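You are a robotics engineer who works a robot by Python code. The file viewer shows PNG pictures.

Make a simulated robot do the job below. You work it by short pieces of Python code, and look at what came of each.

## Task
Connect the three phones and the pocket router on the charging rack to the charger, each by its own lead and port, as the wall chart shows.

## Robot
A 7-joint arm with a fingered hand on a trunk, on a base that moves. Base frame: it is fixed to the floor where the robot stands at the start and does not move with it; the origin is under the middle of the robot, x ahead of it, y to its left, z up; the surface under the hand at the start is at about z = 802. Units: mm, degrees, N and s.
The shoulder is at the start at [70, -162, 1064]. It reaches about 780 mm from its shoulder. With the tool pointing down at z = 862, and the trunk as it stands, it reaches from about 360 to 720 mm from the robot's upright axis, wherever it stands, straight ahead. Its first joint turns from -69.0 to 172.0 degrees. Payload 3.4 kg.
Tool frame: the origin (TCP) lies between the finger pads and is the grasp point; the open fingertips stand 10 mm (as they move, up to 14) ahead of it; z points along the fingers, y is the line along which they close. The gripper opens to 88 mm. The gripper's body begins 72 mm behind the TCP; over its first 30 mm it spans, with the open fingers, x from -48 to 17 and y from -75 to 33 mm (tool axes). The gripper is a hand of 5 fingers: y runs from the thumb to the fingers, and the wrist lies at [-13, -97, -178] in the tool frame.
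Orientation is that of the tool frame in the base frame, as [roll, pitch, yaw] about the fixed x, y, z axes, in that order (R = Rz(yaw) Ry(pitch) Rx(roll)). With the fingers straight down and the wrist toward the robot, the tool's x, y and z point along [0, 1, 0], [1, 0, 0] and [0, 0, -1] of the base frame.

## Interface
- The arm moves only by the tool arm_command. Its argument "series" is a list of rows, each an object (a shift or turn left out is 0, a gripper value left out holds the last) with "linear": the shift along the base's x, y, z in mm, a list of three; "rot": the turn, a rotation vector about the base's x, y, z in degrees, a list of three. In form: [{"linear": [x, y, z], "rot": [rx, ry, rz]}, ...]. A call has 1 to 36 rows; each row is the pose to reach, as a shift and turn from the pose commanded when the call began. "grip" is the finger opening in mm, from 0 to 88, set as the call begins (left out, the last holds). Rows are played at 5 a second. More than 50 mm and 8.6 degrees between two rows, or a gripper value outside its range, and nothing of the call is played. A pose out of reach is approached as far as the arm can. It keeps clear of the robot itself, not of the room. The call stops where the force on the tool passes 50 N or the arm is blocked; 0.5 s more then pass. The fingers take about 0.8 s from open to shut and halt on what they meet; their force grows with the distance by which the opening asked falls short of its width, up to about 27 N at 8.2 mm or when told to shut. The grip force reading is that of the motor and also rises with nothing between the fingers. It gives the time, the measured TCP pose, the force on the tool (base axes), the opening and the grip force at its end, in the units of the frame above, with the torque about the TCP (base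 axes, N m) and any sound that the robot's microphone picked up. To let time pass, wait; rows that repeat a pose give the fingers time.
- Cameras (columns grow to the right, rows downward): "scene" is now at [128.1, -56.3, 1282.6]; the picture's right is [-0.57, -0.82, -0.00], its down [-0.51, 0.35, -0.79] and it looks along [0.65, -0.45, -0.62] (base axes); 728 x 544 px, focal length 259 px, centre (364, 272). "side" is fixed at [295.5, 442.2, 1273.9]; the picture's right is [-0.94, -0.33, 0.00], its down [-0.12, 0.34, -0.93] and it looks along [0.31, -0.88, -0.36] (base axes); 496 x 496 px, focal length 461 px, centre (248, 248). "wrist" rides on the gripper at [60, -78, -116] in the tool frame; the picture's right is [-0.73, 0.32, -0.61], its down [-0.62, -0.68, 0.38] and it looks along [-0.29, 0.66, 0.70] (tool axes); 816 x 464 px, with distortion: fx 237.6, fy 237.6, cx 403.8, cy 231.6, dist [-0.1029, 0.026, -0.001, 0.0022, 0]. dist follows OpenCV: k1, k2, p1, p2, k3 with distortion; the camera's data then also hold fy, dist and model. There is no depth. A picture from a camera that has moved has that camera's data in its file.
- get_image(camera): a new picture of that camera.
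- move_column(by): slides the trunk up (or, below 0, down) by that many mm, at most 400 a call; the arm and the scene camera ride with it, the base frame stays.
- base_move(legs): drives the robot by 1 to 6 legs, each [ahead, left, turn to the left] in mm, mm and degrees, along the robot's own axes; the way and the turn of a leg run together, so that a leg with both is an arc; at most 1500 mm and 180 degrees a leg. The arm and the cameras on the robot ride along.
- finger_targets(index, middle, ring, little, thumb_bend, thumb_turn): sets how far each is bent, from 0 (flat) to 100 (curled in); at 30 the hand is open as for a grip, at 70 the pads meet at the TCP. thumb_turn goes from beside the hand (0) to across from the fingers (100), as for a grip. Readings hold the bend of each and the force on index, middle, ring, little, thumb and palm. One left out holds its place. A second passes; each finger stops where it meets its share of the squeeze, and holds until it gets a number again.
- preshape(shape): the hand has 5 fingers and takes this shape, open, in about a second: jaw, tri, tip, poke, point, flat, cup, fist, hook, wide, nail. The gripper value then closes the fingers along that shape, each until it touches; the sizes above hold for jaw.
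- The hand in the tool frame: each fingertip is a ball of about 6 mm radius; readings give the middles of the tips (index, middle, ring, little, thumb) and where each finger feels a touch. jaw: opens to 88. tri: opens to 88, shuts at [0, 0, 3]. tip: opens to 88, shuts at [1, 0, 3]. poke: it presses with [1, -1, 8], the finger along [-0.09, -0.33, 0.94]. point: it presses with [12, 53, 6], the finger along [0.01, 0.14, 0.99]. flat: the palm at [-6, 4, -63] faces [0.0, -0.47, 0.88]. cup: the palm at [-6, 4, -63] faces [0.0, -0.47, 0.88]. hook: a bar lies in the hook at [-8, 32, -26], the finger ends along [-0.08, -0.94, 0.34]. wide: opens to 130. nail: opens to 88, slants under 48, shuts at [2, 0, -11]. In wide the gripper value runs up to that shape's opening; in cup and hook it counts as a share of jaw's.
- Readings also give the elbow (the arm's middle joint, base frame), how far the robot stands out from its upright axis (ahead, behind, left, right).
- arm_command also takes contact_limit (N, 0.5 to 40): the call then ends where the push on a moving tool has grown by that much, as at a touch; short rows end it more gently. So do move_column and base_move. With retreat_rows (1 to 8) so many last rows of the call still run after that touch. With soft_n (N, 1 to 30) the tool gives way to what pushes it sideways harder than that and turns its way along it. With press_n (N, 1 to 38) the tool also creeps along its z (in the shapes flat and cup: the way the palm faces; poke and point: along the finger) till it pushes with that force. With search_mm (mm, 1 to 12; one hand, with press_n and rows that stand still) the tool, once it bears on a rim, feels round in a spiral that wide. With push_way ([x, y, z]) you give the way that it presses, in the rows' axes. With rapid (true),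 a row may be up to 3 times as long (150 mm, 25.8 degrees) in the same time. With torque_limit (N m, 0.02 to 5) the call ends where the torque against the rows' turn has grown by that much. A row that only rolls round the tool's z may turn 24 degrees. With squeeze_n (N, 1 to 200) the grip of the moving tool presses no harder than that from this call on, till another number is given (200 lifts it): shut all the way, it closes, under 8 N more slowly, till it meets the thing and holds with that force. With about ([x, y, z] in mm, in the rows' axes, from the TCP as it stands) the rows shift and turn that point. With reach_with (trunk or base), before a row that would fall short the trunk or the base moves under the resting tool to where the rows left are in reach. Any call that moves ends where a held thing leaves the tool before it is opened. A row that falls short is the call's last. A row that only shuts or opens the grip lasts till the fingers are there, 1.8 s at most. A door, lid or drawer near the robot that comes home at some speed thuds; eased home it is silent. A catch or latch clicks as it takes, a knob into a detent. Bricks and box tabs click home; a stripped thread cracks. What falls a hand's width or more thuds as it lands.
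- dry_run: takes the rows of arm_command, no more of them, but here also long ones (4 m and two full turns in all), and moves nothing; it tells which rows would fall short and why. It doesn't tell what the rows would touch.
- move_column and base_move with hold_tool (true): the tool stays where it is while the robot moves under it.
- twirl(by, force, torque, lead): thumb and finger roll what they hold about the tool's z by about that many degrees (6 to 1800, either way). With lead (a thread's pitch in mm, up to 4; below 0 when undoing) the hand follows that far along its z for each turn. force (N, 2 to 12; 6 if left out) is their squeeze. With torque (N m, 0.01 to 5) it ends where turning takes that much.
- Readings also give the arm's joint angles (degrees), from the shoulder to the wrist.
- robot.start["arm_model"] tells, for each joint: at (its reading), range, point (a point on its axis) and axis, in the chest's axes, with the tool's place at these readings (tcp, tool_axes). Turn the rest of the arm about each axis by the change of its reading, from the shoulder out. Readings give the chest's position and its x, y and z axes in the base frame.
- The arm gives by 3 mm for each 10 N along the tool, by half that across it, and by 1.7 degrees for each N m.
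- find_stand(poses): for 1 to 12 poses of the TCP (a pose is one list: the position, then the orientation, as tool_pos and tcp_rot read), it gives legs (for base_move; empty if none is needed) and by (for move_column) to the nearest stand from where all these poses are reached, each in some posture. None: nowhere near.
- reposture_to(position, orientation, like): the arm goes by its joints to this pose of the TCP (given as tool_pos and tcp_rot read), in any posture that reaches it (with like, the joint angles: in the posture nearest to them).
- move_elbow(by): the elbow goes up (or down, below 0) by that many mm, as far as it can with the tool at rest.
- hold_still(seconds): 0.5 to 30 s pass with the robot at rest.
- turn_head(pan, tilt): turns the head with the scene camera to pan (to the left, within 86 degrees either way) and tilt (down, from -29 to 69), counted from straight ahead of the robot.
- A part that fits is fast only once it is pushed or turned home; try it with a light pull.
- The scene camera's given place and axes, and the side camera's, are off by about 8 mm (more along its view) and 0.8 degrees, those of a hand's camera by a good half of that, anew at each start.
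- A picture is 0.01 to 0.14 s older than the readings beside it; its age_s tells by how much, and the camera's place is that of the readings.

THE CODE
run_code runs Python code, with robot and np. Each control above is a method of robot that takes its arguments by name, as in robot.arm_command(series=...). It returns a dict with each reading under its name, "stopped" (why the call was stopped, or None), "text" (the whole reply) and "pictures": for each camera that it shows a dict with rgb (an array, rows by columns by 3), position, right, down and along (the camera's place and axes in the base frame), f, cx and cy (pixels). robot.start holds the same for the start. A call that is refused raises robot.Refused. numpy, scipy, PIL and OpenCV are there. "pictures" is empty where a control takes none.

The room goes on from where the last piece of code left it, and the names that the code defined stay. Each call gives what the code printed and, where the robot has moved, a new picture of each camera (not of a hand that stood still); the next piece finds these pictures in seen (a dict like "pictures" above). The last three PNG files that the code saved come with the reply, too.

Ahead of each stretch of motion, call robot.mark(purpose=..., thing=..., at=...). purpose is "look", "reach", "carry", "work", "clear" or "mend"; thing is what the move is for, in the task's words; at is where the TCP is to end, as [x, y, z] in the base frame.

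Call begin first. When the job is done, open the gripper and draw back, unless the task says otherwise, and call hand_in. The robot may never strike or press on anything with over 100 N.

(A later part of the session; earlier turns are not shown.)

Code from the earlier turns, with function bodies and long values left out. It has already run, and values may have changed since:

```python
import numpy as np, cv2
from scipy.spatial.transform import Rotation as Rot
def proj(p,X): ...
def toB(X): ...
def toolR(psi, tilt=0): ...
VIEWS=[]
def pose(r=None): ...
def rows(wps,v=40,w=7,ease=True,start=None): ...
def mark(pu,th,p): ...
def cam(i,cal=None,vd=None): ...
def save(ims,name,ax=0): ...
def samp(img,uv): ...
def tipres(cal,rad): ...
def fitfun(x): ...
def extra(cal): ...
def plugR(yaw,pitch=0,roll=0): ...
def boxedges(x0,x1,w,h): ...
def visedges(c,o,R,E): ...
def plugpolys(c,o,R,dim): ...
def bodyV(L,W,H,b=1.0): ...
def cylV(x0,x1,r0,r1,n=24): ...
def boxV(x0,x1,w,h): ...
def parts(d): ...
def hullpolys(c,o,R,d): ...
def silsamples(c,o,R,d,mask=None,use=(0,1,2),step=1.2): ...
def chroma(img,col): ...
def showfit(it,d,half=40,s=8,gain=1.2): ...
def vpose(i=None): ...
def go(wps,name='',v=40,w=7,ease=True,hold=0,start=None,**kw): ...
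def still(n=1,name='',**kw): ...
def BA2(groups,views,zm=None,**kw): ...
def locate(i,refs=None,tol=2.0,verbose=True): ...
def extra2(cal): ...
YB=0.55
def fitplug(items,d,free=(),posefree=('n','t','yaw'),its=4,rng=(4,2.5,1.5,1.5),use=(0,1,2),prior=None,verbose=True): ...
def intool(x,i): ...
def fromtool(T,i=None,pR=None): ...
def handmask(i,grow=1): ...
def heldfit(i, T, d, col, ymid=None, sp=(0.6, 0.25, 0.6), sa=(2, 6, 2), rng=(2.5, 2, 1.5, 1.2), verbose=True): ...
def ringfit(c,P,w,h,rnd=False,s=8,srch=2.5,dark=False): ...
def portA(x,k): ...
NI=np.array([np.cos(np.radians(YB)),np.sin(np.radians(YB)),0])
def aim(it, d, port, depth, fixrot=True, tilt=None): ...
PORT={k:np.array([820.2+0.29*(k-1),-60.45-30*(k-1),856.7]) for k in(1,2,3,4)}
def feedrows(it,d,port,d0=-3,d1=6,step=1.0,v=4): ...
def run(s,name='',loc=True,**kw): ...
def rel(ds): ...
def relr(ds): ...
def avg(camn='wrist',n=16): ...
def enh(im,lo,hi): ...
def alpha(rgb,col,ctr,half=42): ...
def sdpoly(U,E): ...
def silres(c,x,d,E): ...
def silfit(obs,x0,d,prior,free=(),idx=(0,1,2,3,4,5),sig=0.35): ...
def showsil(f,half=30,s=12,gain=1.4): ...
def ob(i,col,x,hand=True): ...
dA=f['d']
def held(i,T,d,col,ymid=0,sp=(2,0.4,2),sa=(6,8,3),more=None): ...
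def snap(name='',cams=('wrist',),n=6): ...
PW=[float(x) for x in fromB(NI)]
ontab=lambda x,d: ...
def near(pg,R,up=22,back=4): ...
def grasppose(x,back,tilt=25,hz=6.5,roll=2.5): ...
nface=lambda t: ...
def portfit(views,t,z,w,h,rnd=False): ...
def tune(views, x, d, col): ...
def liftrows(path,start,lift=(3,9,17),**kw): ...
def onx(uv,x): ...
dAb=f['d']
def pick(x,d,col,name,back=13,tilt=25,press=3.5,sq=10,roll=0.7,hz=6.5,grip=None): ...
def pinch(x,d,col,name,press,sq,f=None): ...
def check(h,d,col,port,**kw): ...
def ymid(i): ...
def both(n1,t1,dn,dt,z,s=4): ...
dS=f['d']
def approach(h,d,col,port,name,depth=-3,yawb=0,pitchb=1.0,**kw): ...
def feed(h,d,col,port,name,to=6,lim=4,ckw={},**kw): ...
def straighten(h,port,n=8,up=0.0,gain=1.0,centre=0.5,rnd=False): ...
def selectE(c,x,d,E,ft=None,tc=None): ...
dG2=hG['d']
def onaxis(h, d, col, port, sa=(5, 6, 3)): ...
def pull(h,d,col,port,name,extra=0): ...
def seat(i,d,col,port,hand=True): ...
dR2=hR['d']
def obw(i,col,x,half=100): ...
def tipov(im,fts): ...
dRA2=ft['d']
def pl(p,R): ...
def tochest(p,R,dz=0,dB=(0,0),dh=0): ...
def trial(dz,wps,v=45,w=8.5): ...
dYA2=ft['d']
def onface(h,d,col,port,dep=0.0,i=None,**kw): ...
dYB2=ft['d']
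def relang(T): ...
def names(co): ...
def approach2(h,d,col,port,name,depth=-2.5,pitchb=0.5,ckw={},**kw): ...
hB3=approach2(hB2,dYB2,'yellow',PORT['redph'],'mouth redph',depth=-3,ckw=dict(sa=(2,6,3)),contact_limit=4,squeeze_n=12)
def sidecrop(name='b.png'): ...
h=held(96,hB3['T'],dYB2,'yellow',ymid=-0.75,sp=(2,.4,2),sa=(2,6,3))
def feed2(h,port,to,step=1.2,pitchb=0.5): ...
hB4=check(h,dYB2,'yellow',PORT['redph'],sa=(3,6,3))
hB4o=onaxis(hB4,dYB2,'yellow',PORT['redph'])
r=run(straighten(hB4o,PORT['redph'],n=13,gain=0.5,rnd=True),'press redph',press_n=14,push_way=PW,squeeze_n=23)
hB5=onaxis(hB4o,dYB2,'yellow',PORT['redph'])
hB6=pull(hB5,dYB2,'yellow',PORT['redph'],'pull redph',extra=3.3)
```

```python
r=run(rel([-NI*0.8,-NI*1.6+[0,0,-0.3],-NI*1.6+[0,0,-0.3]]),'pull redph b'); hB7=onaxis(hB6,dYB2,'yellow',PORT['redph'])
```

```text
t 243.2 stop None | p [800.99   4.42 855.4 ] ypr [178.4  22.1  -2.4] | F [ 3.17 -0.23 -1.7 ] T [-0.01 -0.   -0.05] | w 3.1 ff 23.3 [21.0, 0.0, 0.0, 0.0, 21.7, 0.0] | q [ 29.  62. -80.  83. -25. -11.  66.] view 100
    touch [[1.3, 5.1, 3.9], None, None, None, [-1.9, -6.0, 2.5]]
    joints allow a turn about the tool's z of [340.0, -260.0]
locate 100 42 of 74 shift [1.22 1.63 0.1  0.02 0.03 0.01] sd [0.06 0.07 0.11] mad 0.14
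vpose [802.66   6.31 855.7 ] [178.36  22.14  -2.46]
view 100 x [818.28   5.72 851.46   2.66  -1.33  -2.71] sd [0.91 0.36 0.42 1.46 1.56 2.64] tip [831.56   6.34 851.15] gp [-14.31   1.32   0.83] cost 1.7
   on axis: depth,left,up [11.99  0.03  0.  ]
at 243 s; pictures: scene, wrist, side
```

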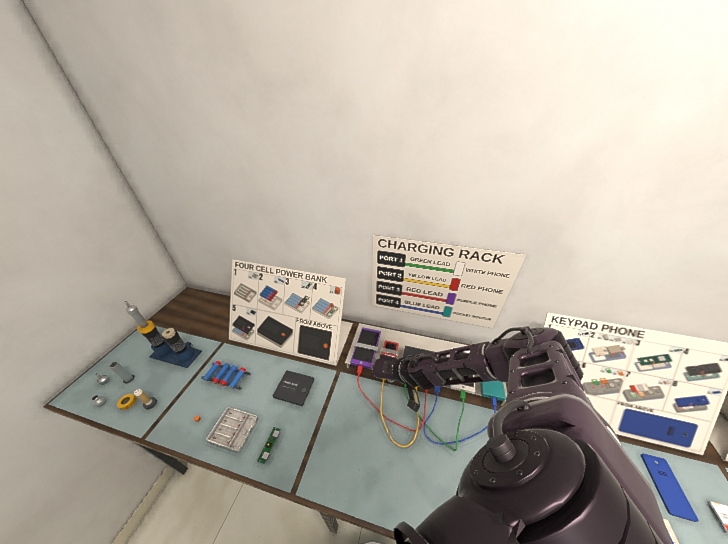

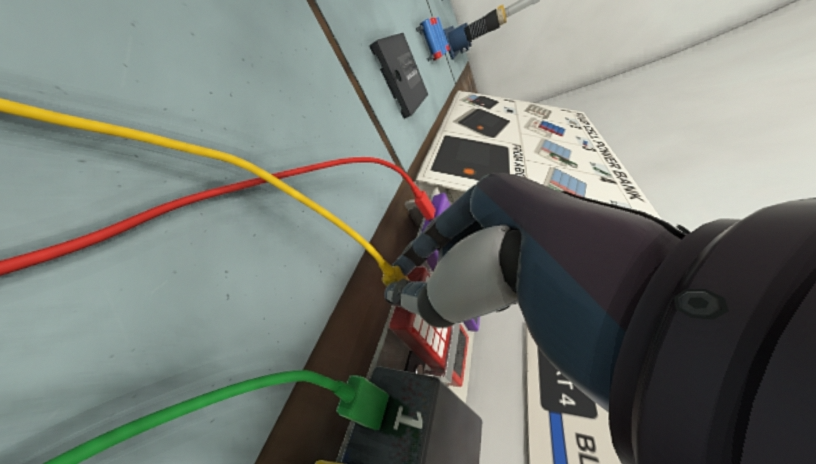

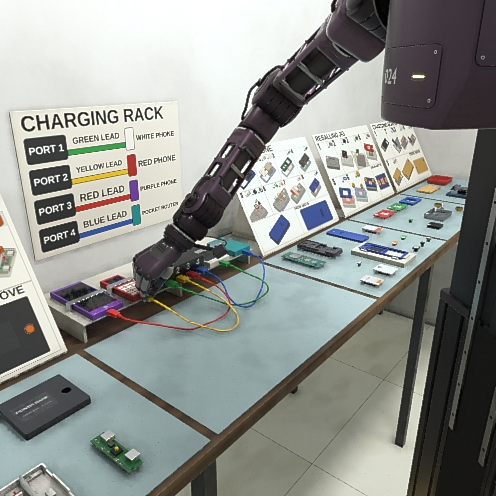

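```python
p0,R0=pose()
mark('clear','yellow lead: barrel plug in the red phone',p0+[-8,0,40])
r=run(rel([[0.8,0,0],[1,0,0],[1,0,5],[0,0,14],[-3,0,26],[-8,0,40]]),'release redph',grip=28)
i=len(VIEWS)-1
f5=seat(i,dYB2,'yellow',PORT['redph']); f6=seat(i,dR2,'red',PORT['purple'],hand=False); f1=seat(i,dA,'green',PORT[1],hand=False)
save(showsil(f5,32,9)+showsil(f6,32,9)+showsil(f1,32,9),'a.png',1)
```

```text
t 245.7 stop None | p [791.36   4.   894.8 ] ypr [178.5  22.1  -2.5] | F [ 0.91  0.12 -0.6 ] T [ 0.04  0.03 -0.04] | w 28.9 ff 0.1 [0.0, 0.1, 0.0, 0.0, 0.0, 0.1] | q [ 37.  69. -88.  94. -16. -16.  61.] view 101
    joints allow a turn about the tool's z of [150.0, -230.0]
locate 101 44 of 64 shift [0.12 0.93 0.83 0.09 0.1  0.05] sd [0.14 0.12 0.18] mad 0.155
vpose [792.4    5.78 895.76] [178.53  22.02  -2.5 ]
seat [819.68   5.89 851.37  -0.96   3.89  -6.02] gap -0.10665365276408796 cost 15.7
seat [818.39  85.27 850.25   3.02   2.94   8.72] gap 0.415449027382865 cost 13.0
seat [820.03 -60.49 857.06  -1.14   4.05  -3.82] gap 0.1706523284752686 cost 9.8
at 246 s; pictures: scene, wrist, side, a.png
```

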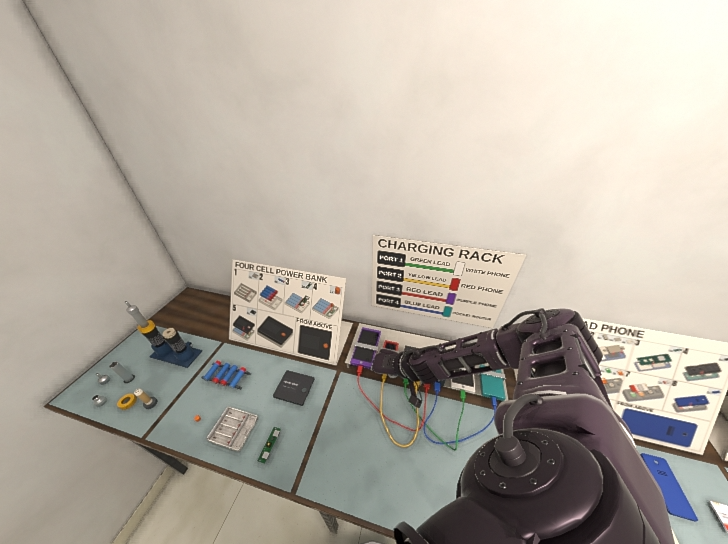

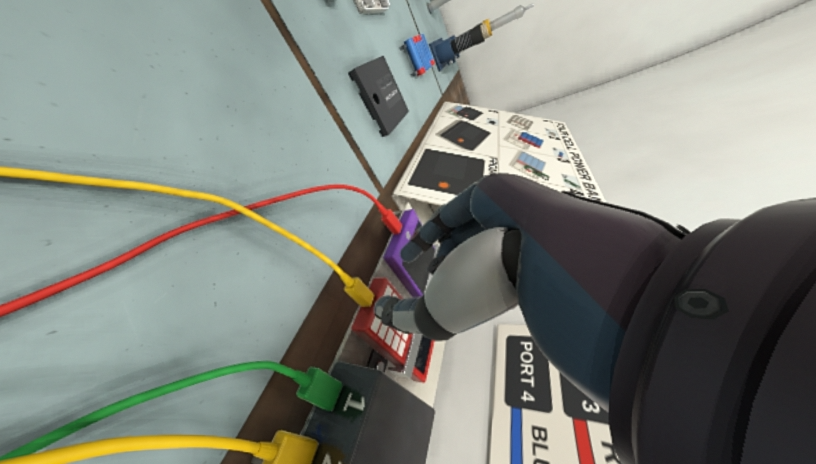

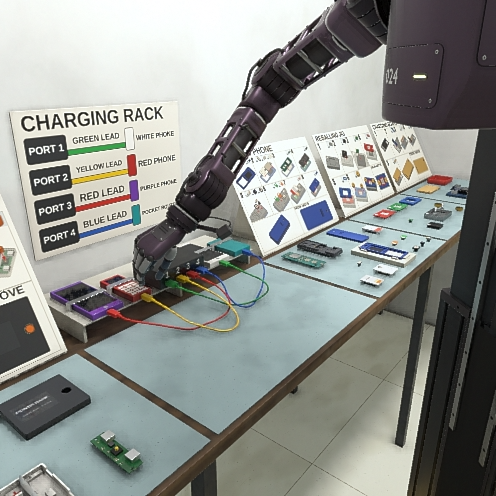

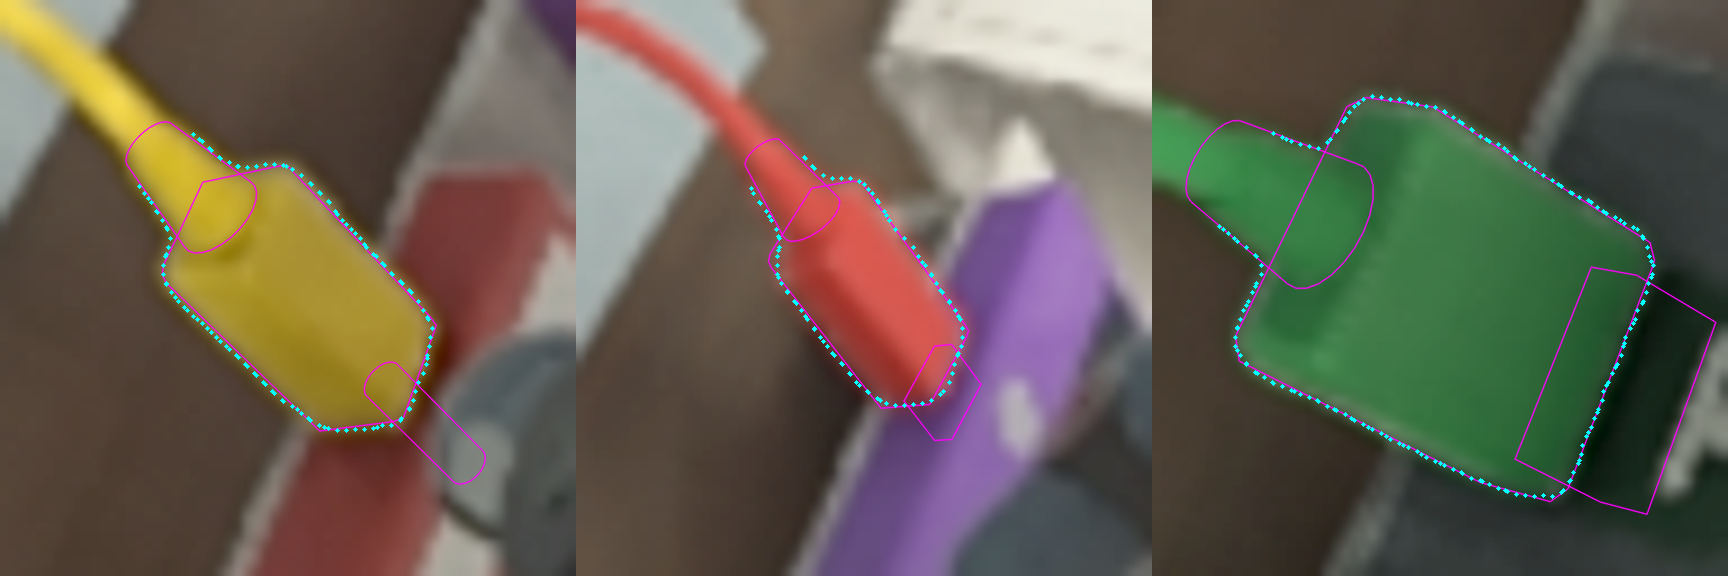

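```python
p0,R0=pose(); pe=np.array([700,-200,985.])
s=rows([(p0+[-25,-12,40],R0),(pe,toolR(165,-22))],v=40,w=7); d=robot.dry_run(series=s); print(len(s),d['text'][:200])
if 'every row' in d['text']:
    mark('clear','all four leads, plugged in',pe)
    r=run(s,'retreat',grip=88); i=len(VIEWS)-1
    out=[]
    for nm,dd,col in (('white',dG2,'green'),('router',dS,'blue'),(4,dAb,'blue'),(3,dRA2,'red'),(2,dYA2,'yellow'),(1,dA,'green')):
        try: print(nm,end=' '); out+=showsil(seat(i,dd,col,PORT[nm],hand=False),24,6)
        except Exception as ex: print('no fit',ex)
    save(out,'a.png',1)
    save(both(900,140,290,520,852,s=2.6),'b.png',0)
```

```text
9 every row is in reach
fingertips at the last pose, as now bent (base frame): [[602.0, -410.0, 982.0], [581.0, -423.0, 1025.0], [588.0, -432.0, 1037.0], [593.0, -437.0, 1045.0], [578.0, -443.0, 983.0]]
t 248.6 stop None | p [ 700.85 -199.95  985.1 ] ypr [165.3  21.9  -0.1] | F [ 0.24 -0.66 -0.3 ] T [0.02 0.02 0.  ] | w 80.8 ff 0.0 [0.0, 0.0, 0.0, 0.1, 0.1, 0.0] | q [  30.  103. -107.  128.  -54.  -37.  100.] view 102
    joints allow a turn about the tool's z of [40.0, -150.0]
locate 102 39 of 67 shift [-0.48  2.27  0.73 -0.06  0.01  0.05] sd [0.22 0.21 0.13] mad 0.115
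vpose [ 701.32 -197.39  986.19] [165.23  21.92  -0.04]
white seat [ 821.29 -223.32  850.35    1.37    3.15   -7.08] gap 0.477045160443314 cost 7.7
router seat [ 821.09 -307.44  851.53   -0.28    1.17   -6.86] gap 1.4785894552416283 cost 3.6
4 seat [ 821.97 -150.03  856.96   -1.19    4.42   -1.39] gap -0.9012853800863533 cost 16.8
3 seat [ 821.59 -120.17  856.92   -1.48    3.56   -0.27] gap -0.8137772570921139 cost 38.5
2 seat [822.46 -90.29 856.89  -0.24   4.71   5.1 ] gap -1.9732550101553303 cost 20.0
1 seat [825.77 -60.29 856.89  -3.02   3.02   1.58] gap -5.5664039070225035 cost 50.4
at 252 s; pictures: scene, wrist, side, a.png, b.png
```

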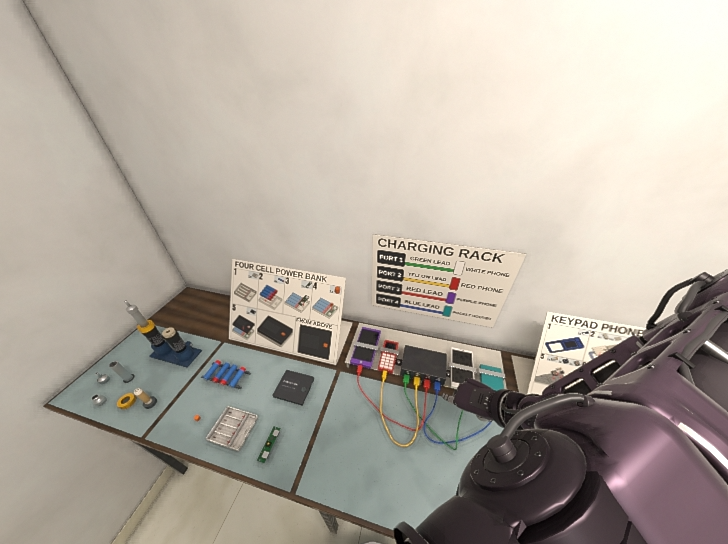

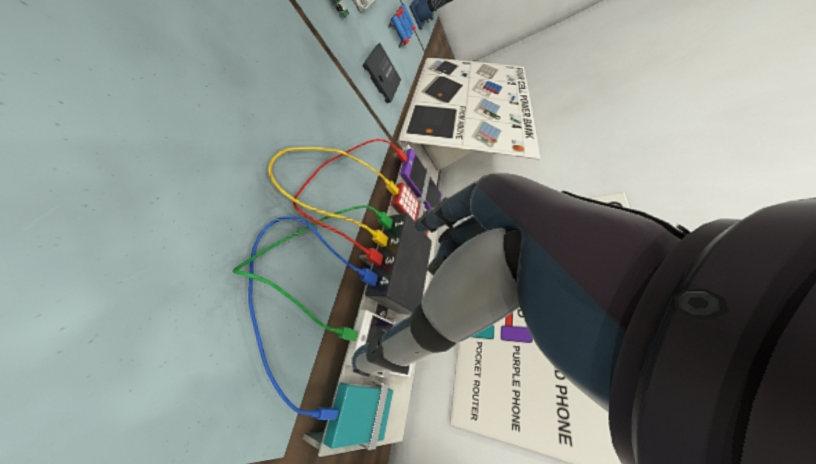

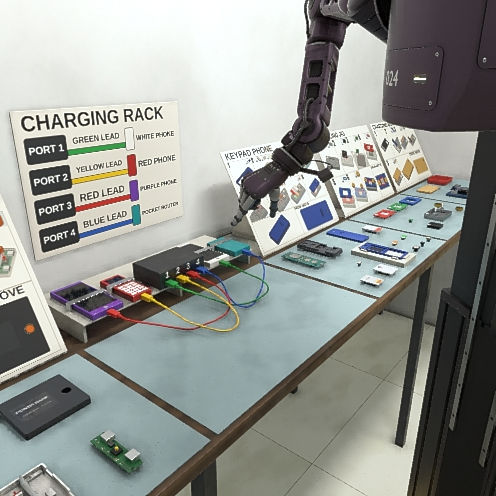

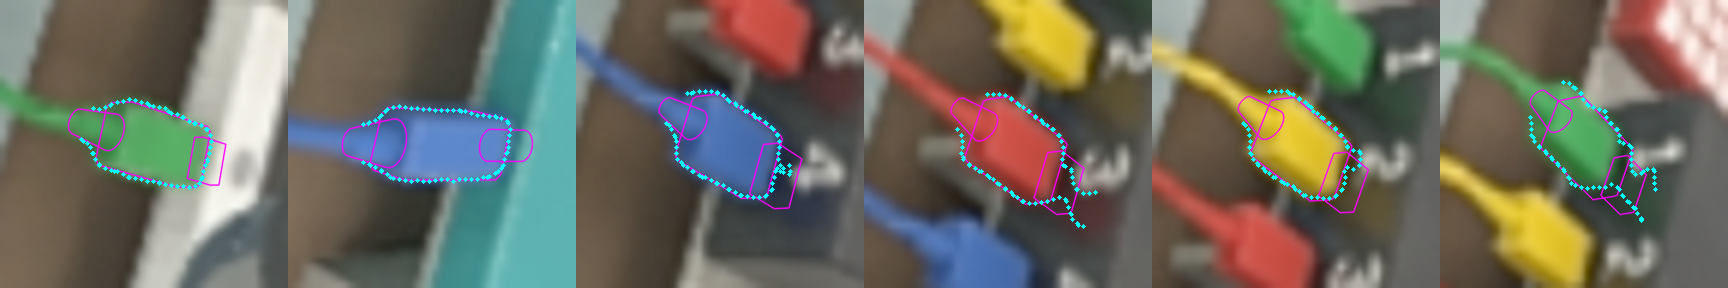

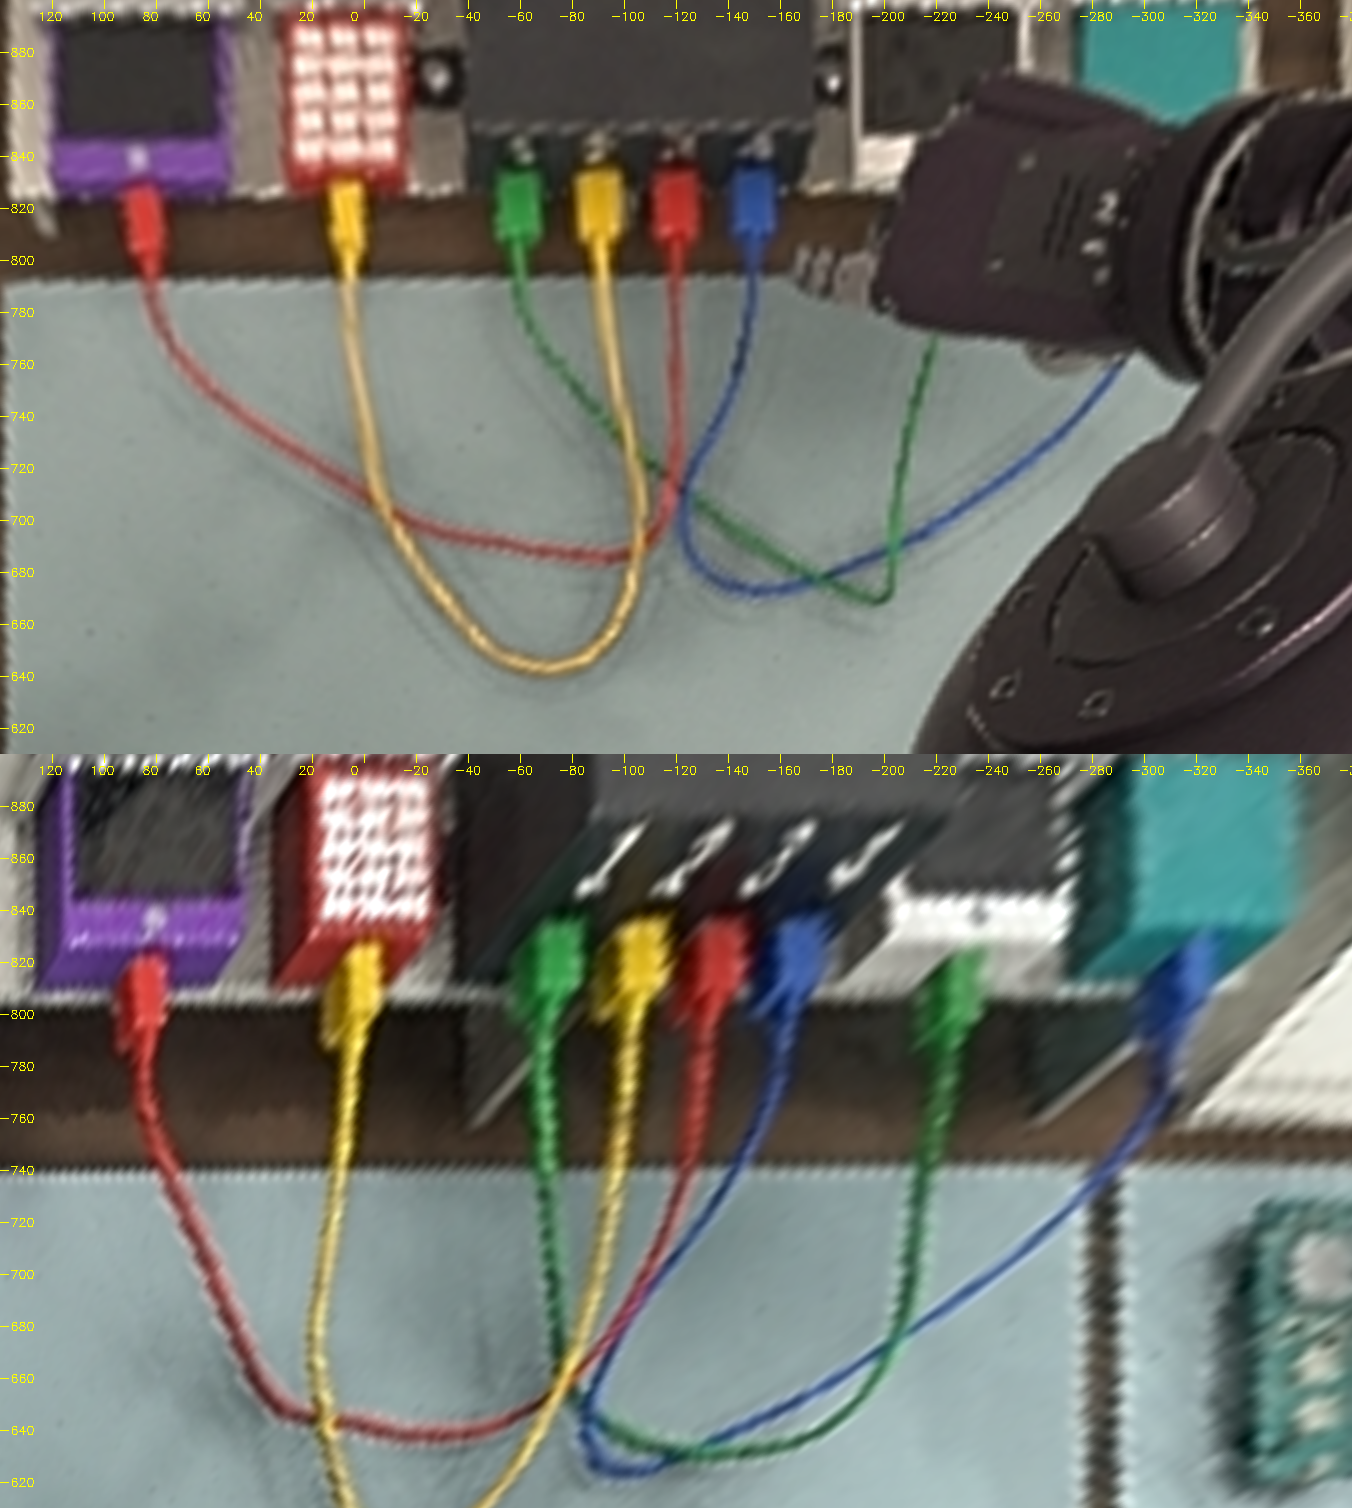

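```python
print(PORT['router'],PORT['white'])
for j in (43,45,46,47,102):
    print(j,VIEWS[j].get('name'),end=' ')
    try: seat(j,dS,'blue',PORT['router'],hand=j<100)
    except Exception as ex: print(ex)
for j in range(36,48):
    t_=VIEWS[j]['r']['text']; print(j,VIEWS[j].get('name'),toB(VIEWS[j]['r']['ft_force']).round(1),[l for l in t_.split('\n') if 'heard' in l])
ims=[]
for j in (46,47,102):
    c_=cam(j); u_=proj(c_,[PORT['router']+[-8,0,0]])[0]; x0_,y0_=int(u_[0])-30,min(int(u_[1])-30,464-60)
    ims.append(cv2.resize(np.clip(c_['rgb'],0,255).astype(np.uint8)[y0_:y0_+60,x0_:x0_+60],None,fx=9,fy=9,interpolation=cv2.INTER_CUBIC))
save(ims,'a.png',1)
print([ (k,[l for l in v['r']['text'].split('\n') if 'heard' in l]) for k,v in enumerate(VIEWS) if v.get('r') and 'heard' in v['r'].get('text','')])
```

```text
[ 822.57 -307.32  851.5 ] [ 821.76 -223.2   850.31]
43 home router 2 seat [ 820.65 -307.04  851.67   -3.1    -1.74   -7.22] gap 1.913670603338901 cost 5.2
45 pull router 2 seat [ 821.36 -307.29  851.46   -0.18    1.63  -11.42] gap 1.2044058928685235 cost 2.3
46 release router seat [ 822.45 -308.03  851.06    0.08    2.27  -10.58] gap 0.1264222508268619 cost 11.7
47 off router seat [ 821.03 -307.02  851.77    0.14    1.89   -5.73] gap 1.530906620380189 cost 9.1
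102 retreat seat [ 821.09 -307.44  851.53   -0.28    1.17   -6.86] gap 1.4785894552416283 cost 3.6
36 down blueS [0.5 0.5 1.6] []
37 pinch blueS [0.6 0.3 3.8] []
38 pre router [-0.1  0.4  0.5] []
39 mouth router [ 0.  -0.6 -0.7] []
40 feed router [-1.   0.1 -1. ] []
41 press router [-8.6  1.7  0.3] []
42 home router [-11.    1.4   1.8] ['heard: snap']
43 home router 2 [-15.4   0.7  -1. ] []
44 pull router [-3.3  1.6  0.5] []
45 pull router 2 [ 2.5 -1.5 -0.2] []
46 release router [ 0.1  0.3 -1.1] []
47 off router [-0.4  0.1  0. ] []
[(12, ['heard: snap']), (31, ['heard: snap']), (42, ['heard: snap']), (55, ['heard: snap']), (65, ['heard: snap']), (76, ['heard: snap']), (88, ['heard: snap']), (98, ['heard: snap'])]
at 252 s; pictures: a.png
```

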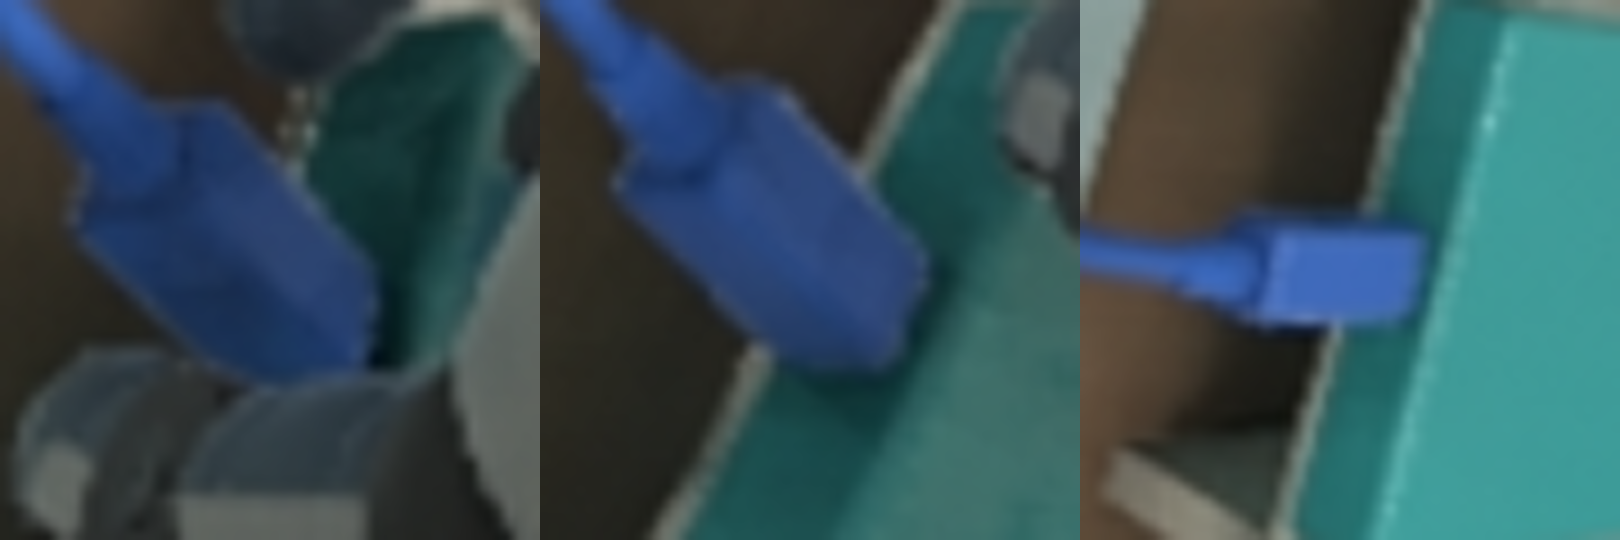

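Request:
hand_in()

```text
Handed in.
```

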